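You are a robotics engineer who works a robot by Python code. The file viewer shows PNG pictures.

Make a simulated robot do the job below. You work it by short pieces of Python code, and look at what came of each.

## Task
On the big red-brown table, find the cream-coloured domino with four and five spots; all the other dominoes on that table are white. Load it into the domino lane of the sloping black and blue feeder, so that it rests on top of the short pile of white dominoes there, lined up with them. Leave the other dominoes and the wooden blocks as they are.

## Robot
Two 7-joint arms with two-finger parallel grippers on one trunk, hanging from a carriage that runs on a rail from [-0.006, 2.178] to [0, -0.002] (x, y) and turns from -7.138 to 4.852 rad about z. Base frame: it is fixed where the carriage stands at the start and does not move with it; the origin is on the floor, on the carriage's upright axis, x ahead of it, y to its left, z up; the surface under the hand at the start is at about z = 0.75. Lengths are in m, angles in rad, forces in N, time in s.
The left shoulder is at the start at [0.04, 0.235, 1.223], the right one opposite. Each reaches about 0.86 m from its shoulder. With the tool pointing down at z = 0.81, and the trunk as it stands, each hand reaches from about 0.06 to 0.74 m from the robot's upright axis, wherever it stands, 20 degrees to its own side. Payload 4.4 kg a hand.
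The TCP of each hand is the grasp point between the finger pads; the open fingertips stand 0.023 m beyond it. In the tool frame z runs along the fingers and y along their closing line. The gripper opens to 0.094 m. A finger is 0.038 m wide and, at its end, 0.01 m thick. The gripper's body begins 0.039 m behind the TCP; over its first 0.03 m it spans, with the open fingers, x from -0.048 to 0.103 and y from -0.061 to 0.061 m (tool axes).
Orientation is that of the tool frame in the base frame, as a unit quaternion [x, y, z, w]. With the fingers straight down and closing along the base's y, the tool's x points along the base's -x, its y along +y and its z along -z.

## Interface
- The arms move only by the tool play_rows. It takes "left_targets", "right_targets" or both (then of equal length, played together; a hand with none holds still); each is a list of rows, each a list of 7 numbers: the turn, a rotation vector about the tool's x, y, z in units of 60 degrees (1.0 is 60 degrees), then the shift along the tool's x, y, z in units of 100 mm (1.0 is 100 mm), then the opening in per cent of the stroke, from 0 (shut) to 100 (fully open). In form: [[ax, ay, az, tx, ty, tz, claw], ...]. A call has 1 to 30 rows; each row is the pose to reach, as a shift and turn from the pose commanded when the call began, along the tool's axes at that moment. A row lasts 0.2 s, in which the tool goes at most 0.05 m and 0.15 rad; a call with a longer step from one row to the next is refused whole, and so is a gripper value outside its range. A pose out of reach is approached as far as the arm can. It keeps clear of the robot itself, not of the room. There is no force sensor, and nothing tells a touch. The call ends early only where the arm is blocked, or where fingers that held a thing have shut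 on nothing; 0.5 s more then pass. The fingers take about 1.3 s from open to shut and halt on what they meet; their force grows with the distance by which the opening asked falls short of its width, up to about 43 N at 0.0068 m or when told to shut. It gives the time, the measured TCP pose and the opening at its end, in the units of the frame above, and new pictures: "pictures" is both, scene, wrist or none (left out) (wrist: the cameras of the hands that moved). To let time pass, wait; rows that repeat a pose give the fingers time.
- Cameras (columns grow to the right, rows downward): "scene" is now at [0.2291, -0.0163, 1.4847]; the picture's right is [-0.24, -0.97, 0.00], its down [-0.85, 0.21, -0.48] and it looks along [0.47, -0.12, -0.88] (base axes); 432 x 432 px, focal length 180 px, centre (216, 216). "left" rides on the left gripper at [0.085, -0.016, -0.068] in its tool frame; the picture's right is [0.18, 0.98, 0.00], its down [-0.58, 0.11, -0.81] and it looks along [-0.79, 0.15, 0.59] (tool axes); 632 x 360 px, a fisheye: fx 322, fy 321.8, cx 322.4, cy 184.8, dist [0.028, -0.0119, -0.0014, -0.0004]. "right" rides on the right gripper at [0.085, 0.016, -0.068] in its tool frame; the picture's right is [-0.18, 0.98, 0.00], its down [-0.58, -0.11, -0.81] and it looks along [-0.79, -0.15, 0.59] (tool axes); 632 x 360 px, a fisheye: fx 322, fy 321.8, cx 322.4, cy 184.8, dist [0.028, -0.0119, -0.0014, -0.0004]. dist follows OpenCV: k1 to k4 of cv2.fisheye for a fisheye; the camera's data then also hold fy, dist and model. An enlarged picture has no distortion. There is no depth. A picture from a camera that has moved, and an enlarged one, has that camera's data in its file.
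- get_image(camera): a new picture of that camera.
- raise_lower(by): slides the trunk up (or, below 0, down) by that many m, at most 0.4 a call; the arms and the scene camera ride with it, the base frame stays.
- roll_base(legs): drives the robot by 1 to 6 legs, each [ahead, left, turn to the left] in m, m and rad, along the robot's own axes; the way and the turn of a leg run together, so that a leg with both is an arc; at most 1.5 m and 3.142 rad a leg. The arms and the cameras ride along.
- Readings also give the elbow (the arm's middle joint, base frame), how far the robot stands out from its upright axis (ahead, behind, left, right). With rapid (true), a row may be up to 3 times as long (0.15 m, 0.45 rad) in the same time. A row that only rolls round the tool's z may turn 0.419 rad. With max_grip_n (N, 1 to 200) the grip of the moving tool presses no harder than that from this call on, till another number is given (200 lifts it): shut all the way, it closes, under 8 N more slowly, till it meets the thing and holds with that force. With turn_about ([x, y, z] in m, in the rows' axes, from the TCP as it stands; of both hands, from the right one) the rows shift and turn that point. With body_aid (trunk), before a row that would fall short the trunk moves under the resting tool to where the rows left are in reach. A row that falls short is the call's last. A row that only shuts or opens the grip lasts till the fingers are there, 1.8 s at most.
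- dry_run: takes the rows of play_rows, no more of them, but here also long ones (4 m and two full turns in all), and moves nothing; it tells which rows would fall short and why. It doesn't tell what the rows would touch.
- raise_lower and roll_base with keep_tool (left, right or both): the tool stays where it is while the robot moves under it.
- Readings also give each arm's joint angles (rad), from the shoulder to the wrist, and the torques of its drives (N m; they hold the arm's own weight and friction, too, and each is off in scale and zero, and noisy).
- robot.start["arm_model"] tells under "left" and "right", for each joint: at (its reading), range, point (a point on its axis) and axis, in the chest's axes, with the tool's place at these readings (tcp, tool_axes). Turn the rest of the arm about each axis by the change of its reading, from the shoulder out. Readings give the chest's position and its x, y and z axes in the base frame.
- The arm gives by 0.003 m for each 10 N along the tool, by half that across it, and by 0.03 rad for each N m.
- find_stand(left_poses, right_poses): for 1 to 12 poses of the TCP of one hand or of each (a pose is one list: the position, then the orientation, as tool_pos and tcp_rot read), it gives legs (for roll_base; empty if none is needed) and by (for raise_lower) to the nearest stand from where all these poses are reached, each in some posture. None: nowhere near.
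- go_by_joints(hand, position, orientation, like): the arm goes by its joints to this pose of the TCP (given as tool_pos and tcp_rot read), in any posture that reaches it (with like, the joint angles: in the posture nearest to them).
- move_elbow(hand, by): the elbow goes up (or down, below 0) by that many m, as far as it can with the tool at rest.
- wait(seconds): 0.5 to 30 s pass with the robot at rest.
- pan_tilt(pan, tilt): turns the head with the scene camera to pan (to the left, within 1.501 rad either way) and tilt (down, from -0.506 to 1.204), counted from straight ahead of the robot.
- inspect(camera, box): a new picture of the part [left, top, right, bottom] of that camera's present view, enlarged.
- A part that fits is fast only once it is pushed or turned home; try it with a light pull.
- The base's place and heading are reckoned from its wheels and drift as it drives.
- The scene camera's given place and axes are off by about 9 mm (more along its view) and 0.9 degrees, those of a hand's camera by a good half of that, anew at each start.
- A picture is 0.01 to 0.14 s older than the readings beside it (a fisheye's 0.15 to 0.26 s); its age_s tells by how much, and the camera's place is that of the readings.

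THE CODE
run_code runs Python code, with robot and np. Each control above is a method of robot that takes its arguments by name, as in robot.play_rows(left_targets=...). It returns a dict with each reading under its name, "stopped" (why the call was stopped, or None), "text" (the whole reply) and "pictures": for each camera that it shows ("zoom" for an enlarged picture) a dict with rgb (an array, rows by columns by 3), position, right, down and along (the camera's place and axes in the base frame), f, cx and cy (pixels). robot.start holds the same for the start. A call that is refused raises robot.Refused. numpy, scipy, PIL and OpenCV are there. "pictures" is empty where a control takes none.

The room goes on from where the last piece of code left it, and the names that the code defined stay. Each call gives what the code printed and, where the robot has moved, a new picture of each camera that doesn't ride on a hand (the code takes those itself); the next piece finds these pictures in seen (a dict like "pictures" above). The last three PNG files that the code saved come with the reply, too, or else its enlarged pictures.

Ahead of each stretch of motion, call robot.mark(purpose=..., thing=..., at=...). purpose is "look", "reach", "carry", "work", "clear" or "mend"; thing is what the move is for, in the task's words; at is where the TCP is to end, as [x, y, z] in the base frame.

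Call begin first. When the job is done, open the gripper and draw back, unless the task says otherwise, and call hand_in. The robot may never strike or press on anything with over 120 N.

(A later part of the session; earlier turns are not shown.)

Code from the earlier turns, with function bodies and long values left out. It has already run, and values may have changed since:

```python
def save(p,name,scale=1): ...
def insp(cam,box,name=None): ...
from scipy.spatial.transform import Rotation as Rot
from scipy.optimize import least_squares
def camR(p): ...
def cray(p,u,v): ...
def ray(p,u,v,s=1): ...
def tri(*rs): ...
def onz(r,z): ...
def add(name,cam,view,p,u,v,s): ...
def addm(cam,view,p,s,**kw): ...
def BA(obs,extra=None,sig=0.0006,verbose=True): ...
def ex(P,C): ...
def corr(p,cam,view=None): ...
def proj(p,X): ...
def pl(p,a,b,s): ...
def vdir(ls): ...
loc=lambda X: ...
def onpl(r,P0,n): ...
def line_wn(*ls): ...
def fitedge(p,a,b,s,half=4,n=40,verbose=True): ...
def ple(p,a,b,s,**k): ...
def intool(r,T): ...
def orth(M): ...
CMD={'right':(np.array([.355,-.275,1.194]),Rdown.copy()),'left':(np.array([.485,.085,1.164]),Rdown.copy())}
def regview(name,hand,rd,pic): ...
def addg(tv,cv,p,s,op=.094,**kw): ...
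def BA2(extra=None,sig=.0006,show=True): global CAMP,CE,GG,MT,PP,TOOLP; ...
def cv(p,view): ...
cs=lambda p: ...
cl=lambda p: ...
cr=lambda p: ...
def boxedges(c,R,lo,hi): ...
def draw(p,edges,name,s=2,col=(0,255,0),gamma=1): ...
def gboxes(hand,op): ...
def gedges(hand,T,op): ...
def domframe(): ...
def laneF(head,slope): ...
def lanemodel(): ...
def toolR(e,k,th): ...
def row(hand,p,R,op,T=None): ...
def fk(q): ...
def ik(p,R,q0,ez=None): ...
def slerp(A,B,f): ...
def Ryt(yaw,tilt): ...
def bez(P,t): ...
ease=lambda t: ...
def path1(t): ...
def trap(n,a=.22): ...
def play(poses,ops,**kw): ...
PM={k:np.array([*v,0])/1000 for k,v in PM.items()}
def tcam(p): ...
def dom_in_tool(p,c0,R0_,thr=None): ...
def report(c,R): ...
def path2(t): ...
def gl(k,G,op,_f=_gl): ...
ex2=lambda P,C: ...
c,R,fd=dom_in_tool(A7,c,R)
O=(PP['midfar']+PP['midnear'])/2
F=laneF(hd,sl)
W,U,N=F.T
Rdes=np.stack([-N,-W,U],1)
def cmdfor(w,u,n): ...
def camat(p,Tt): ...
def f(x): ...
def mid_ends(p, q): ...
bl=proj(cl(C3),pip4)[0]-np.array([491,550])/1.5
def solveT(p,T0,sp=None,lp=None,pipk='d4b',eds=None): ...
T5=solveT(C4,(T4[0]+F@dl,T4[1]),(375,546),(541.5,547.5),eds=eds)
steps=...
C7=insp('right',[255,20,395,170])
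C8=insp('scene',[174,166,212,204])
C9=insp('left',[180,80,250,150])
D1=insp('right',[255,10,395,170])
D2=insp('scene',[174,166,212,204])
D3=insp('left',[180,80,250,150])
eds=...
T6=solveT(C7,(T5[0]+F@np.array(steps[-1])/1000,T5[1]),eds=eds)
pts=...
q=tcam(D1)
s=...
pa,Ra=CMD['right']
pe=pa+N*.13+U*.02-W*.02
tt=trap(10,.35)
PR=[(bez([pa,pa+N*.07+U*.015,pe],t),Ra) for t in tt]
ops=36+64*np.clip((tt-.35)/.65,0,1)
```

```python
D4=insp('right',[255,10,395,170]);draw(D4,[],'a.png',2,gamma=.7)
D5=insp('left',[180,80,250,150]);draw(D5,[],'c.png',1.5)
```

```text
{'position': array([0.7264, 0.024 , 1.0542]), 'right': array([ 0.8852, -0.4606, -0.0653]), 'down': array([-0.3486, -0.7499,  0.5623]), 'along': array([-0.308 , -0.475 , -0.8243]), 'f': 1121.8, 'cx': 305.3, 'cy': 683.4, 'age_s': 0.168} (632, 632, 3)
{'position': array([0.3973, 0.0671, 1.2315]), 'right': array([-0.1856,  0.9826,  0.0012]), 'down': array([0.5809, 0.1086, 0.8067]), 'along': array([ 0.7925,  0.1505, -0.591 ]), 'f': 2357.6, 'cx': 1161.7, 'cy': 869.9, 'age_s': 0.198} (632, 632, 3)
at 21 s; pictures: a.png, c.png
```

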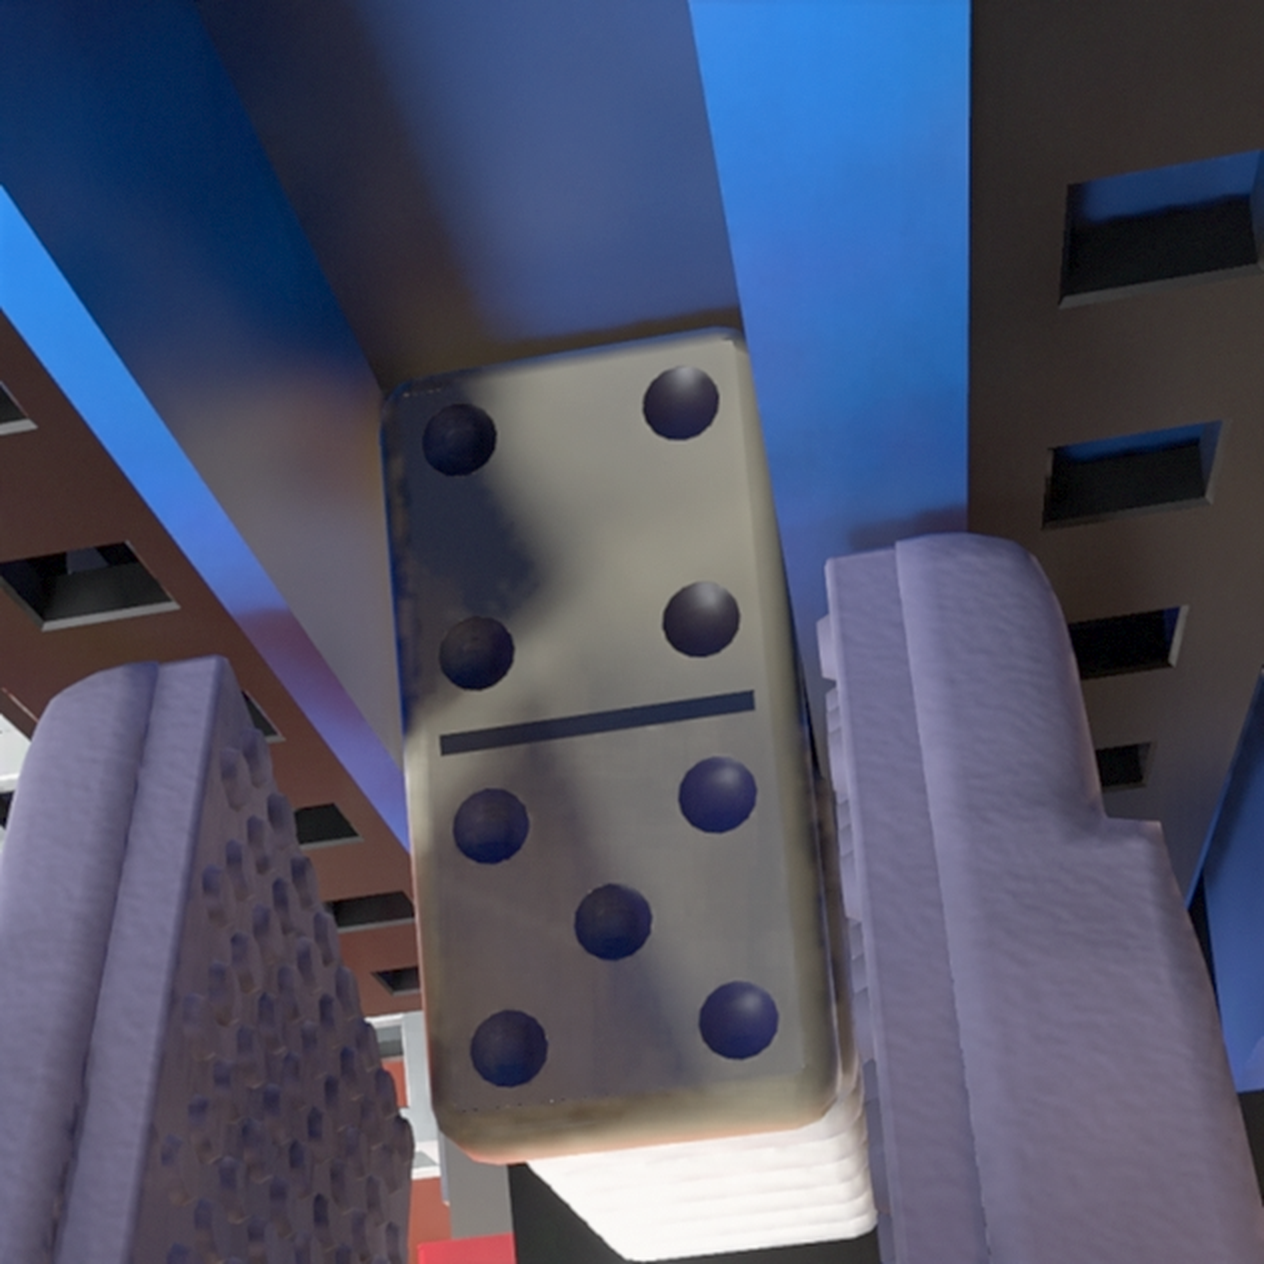

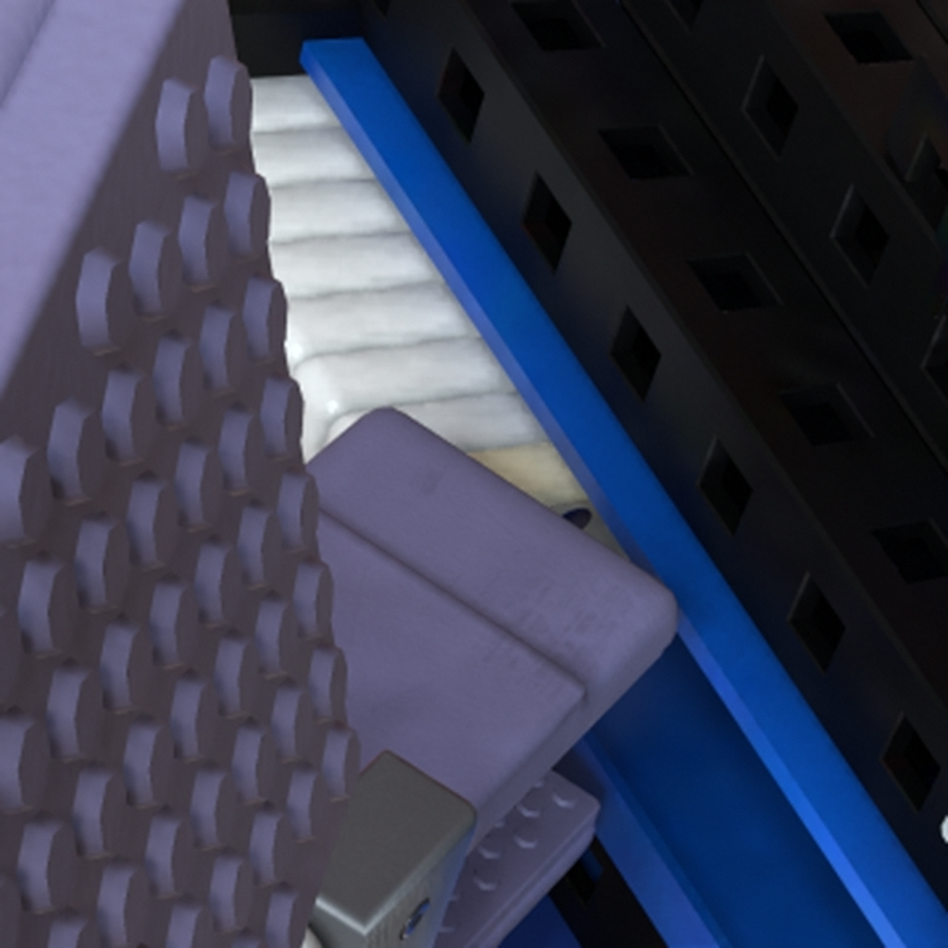

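```python
robot.mark(purpose='clear',thing='cream-coloured domino on the pile',at=pe.tolist())
rd=play(PR,ops)
E1=insp('scene',[174,166,212,204]);draw(E1,[],'a.png',3)
E2=insp('left',[180,80,250,150]);draw(E2,[],'b.png',1.5)
E3=insp('scene',[130,140,350,390]);draw(E3,[],'c.png',2.5)
print({k:(proj(cl(E2),O+F@[-.0008,.0087,0]+Rdes@PM[k])[0]-bl)*1.5 for k in PM})
```

```text
t: 23.4
left_tool_pos: [0.4868, 0.085, 1.1638]
left_tcp_rot: [-0.001, 1.0, 0.0, 0.0]
left_grip_width: 0.0939
left_joint angles: [1.466, 0.442, -1.133, 1.819, 1.574, -1.976, 1.358]
left_joint torques: [20.65, 0.03, 7.01, -2.89, -0.07, 0.08, 0.05]
left_elbow: [0.3903, 0.3708, 1.1971]
right_tool_pos: [0.6472, -0.1002, 1.0595]
right_tcp_rot: [0.794, 0.583, 0.138, -0.104]
right_grip_width: 0.0916
right_joint angles: [1.543, 0.464, -1.548, 1.297, -1.443, 1.262, -0.457]
right_joint torques: [25.39, 0.93, 8.68, -1.04, 0.09, -0.16, -0.03]
right_elbow: [0.3881, -0.3726, 1.213]
right joints allow a turn about the tool's z of: [3.491, -2.443]
trunk travel left (down, up): [-0.44, 0.33]
robot x, y, heading: [-0.0012, 0.001, 0.0]
stands out: [0.71, 0.094, 0.443, 0.446]
chest position: [-0.0009, 0.001, 1.2209]
chest axes: [[1.0, 0.0, 0.0], [0.0, 1.0, -0.0001], [0.0, 0.0001, 1.0]]
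head pan, tilt: [-0.243, 1.072]
{'position': array([ 0.2291, -0.0163,  1.4826]), 'right': array([-0.241 , -0.9705,  0.0001]), 'down': array([-0.8518,  0.2115, -0.4792]), 'along': array([ 0.4651, -0.1156, -0.8777]), 'f': 2050.2, 'cx': 477.5, 'cy': 568.4, 'age_s': 0.048} (432, 432, 3)
{'position': array([0.3973, 0.067 , 1.2315]), 'right': array([-0.1856,  0.9826,  0.001 ]), 'down': array([0.5808, 0.1088, 0.8067]), 'along': array([ 0.7926,  0.1503, -0.591 ]), 'f': 2357.6, 'cx': 1161.7, 'cy': 869.9, 'age_s': 0.193} (632, 632, 3)
{'position': array([ 0.2291, -0.0163,  1.4826]), 'right': array([-0.241 , -0.9705,  0.0001]), 'down': array([-0.8518,  0.2115, -0.4792]), 'along': array([ 0.4651, -0.1156, -0.8777]), 'f': 311.6, 'cx': 174.5, 'cy': 131.3, 'age_s': 0.048} (432, 432, 3)
{'d4a': array([700.4945, 574.5086]), 'd4b': array([731.7469, 498.1894]), 'd4c': array([601.381 , 592.4375]), 'd4d': array([631.032 , 514.8252]), 'd5a': array([412.1081, 626.6755]), 'd5b': array([438.4226, 546.64  ]), 'd5c': array([479.8324, 577.6605]), 'd5d': array([519.4021, 607.2668]), 'd5e': array([547.6529, 528.5976])}
at 23 s; pictures: scene, a.png, b.png, c.png
```

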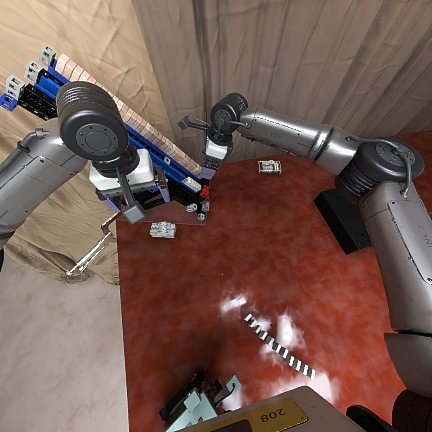

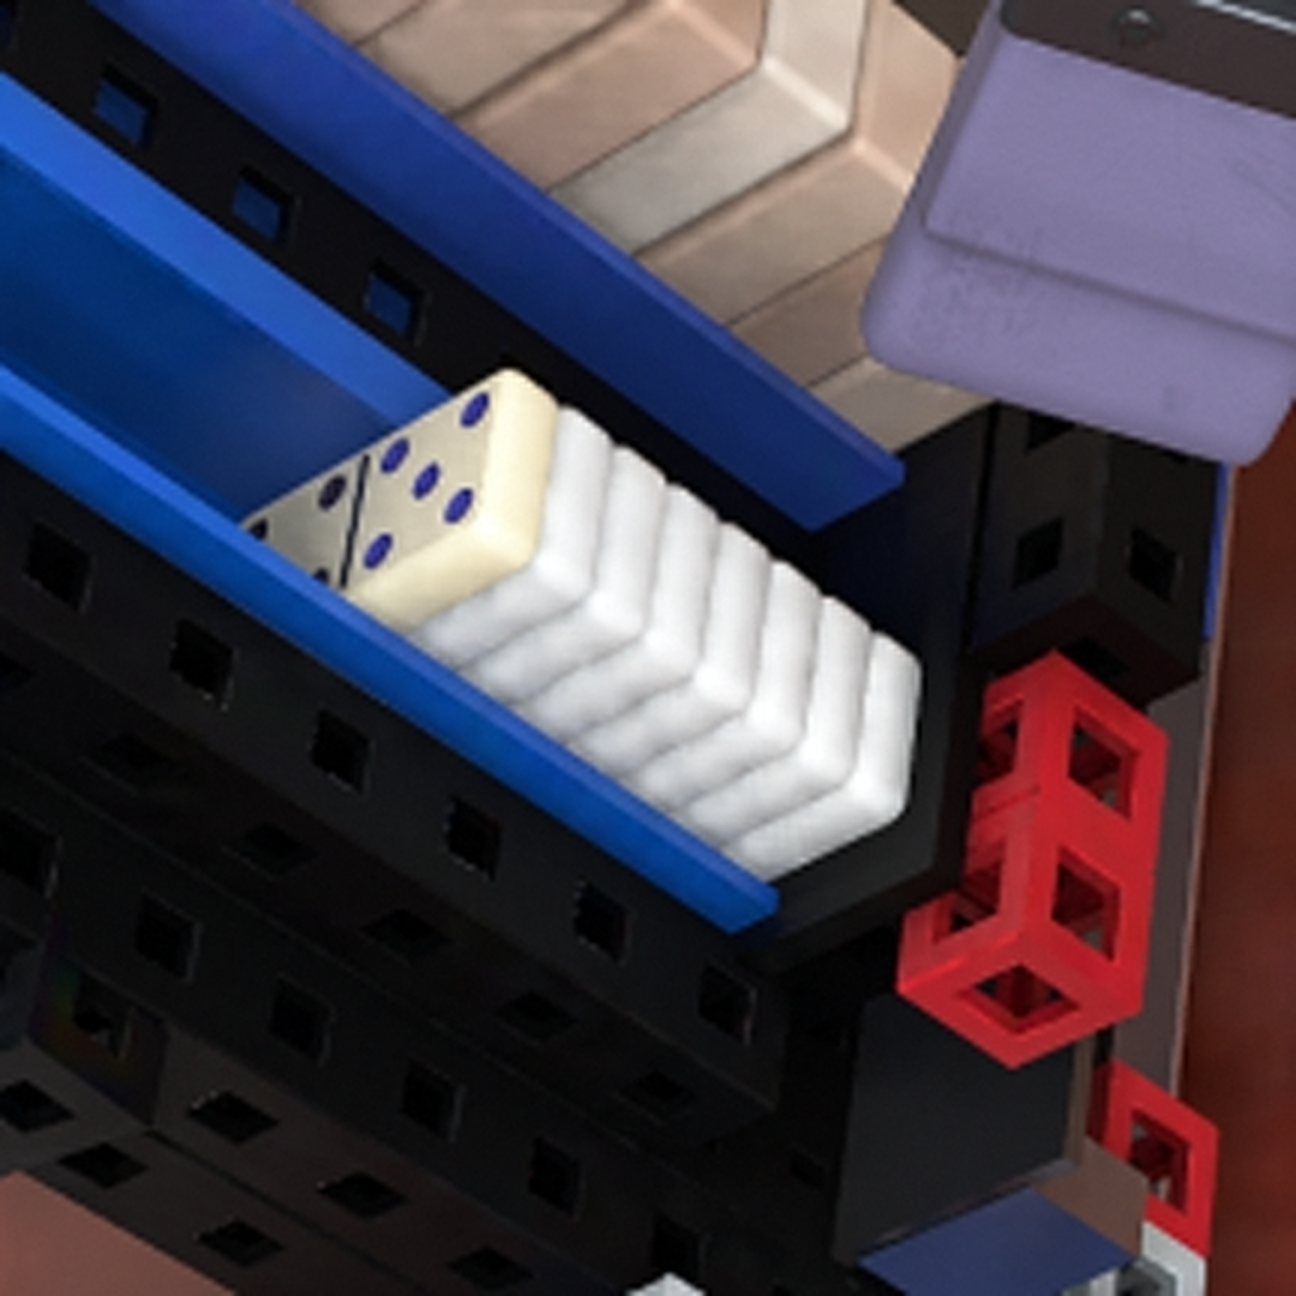

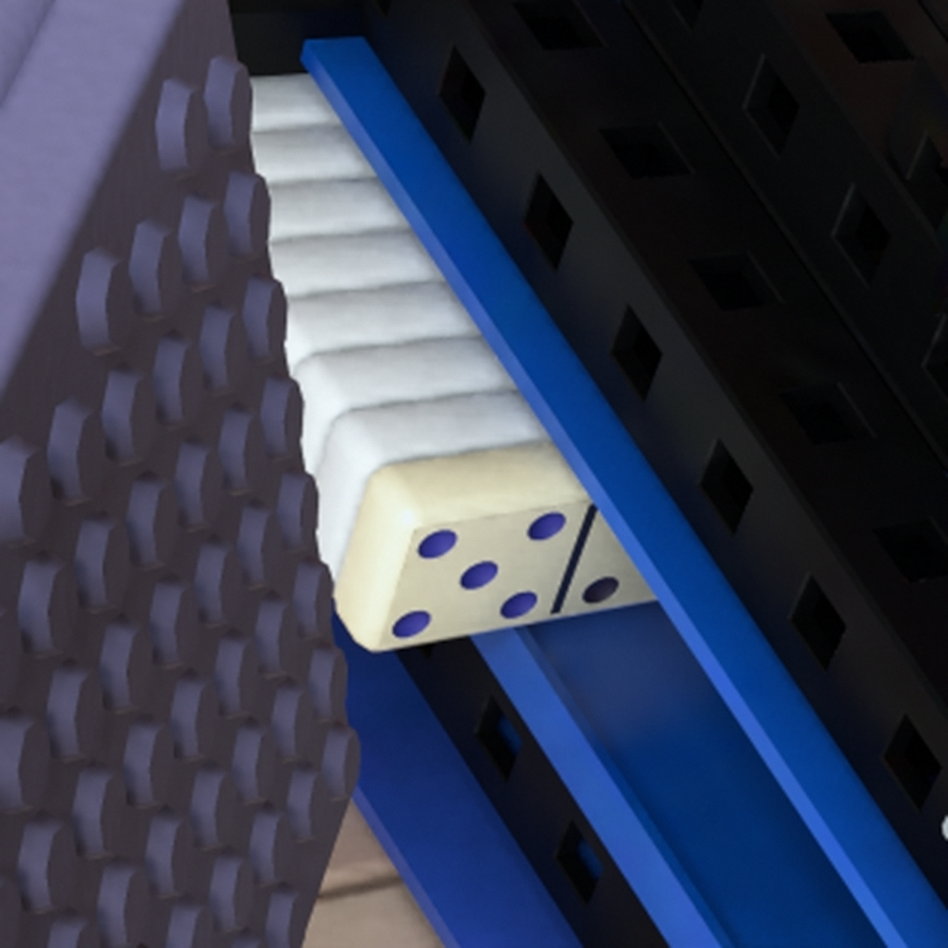

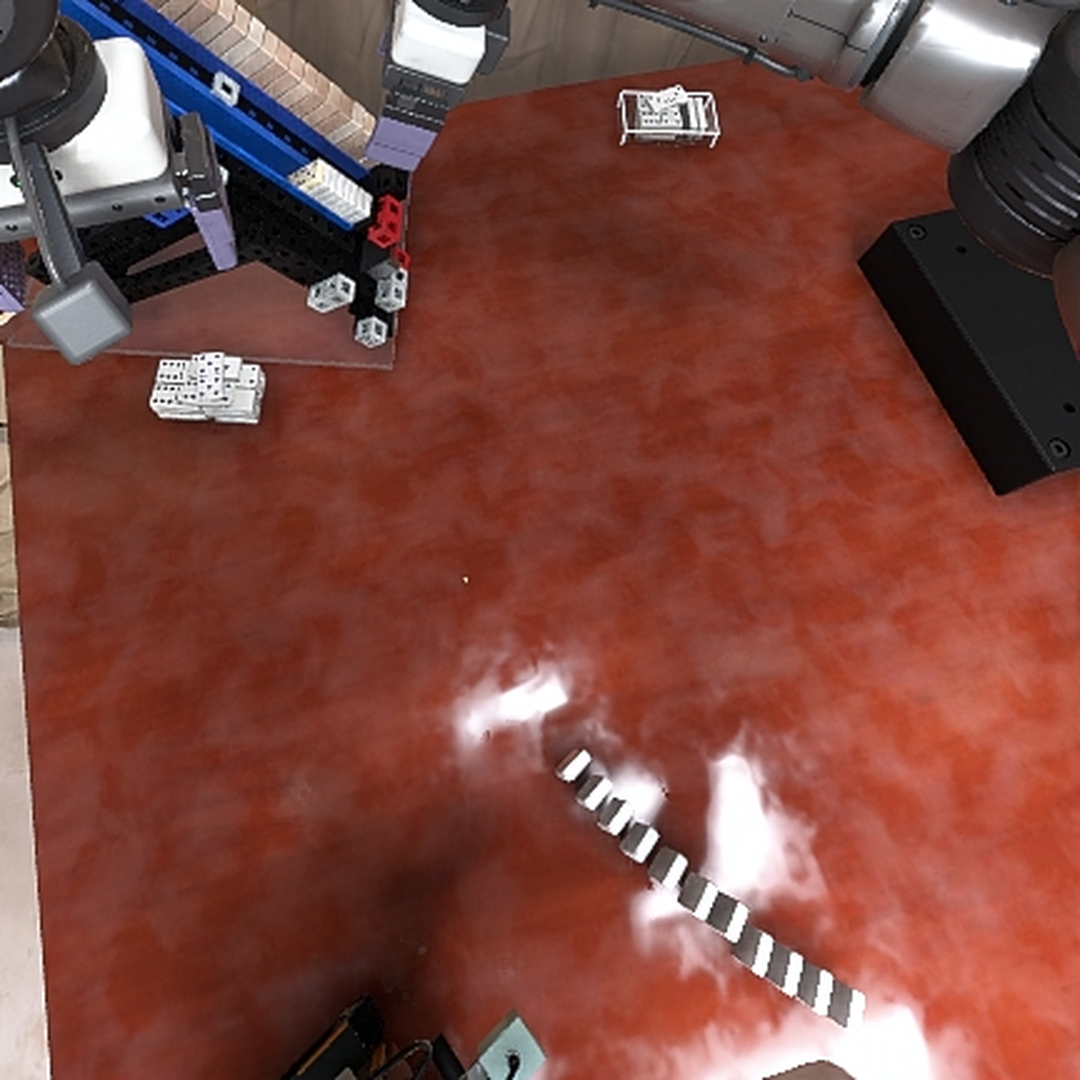

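Request:
hand_in()

```text
Handed in.
```

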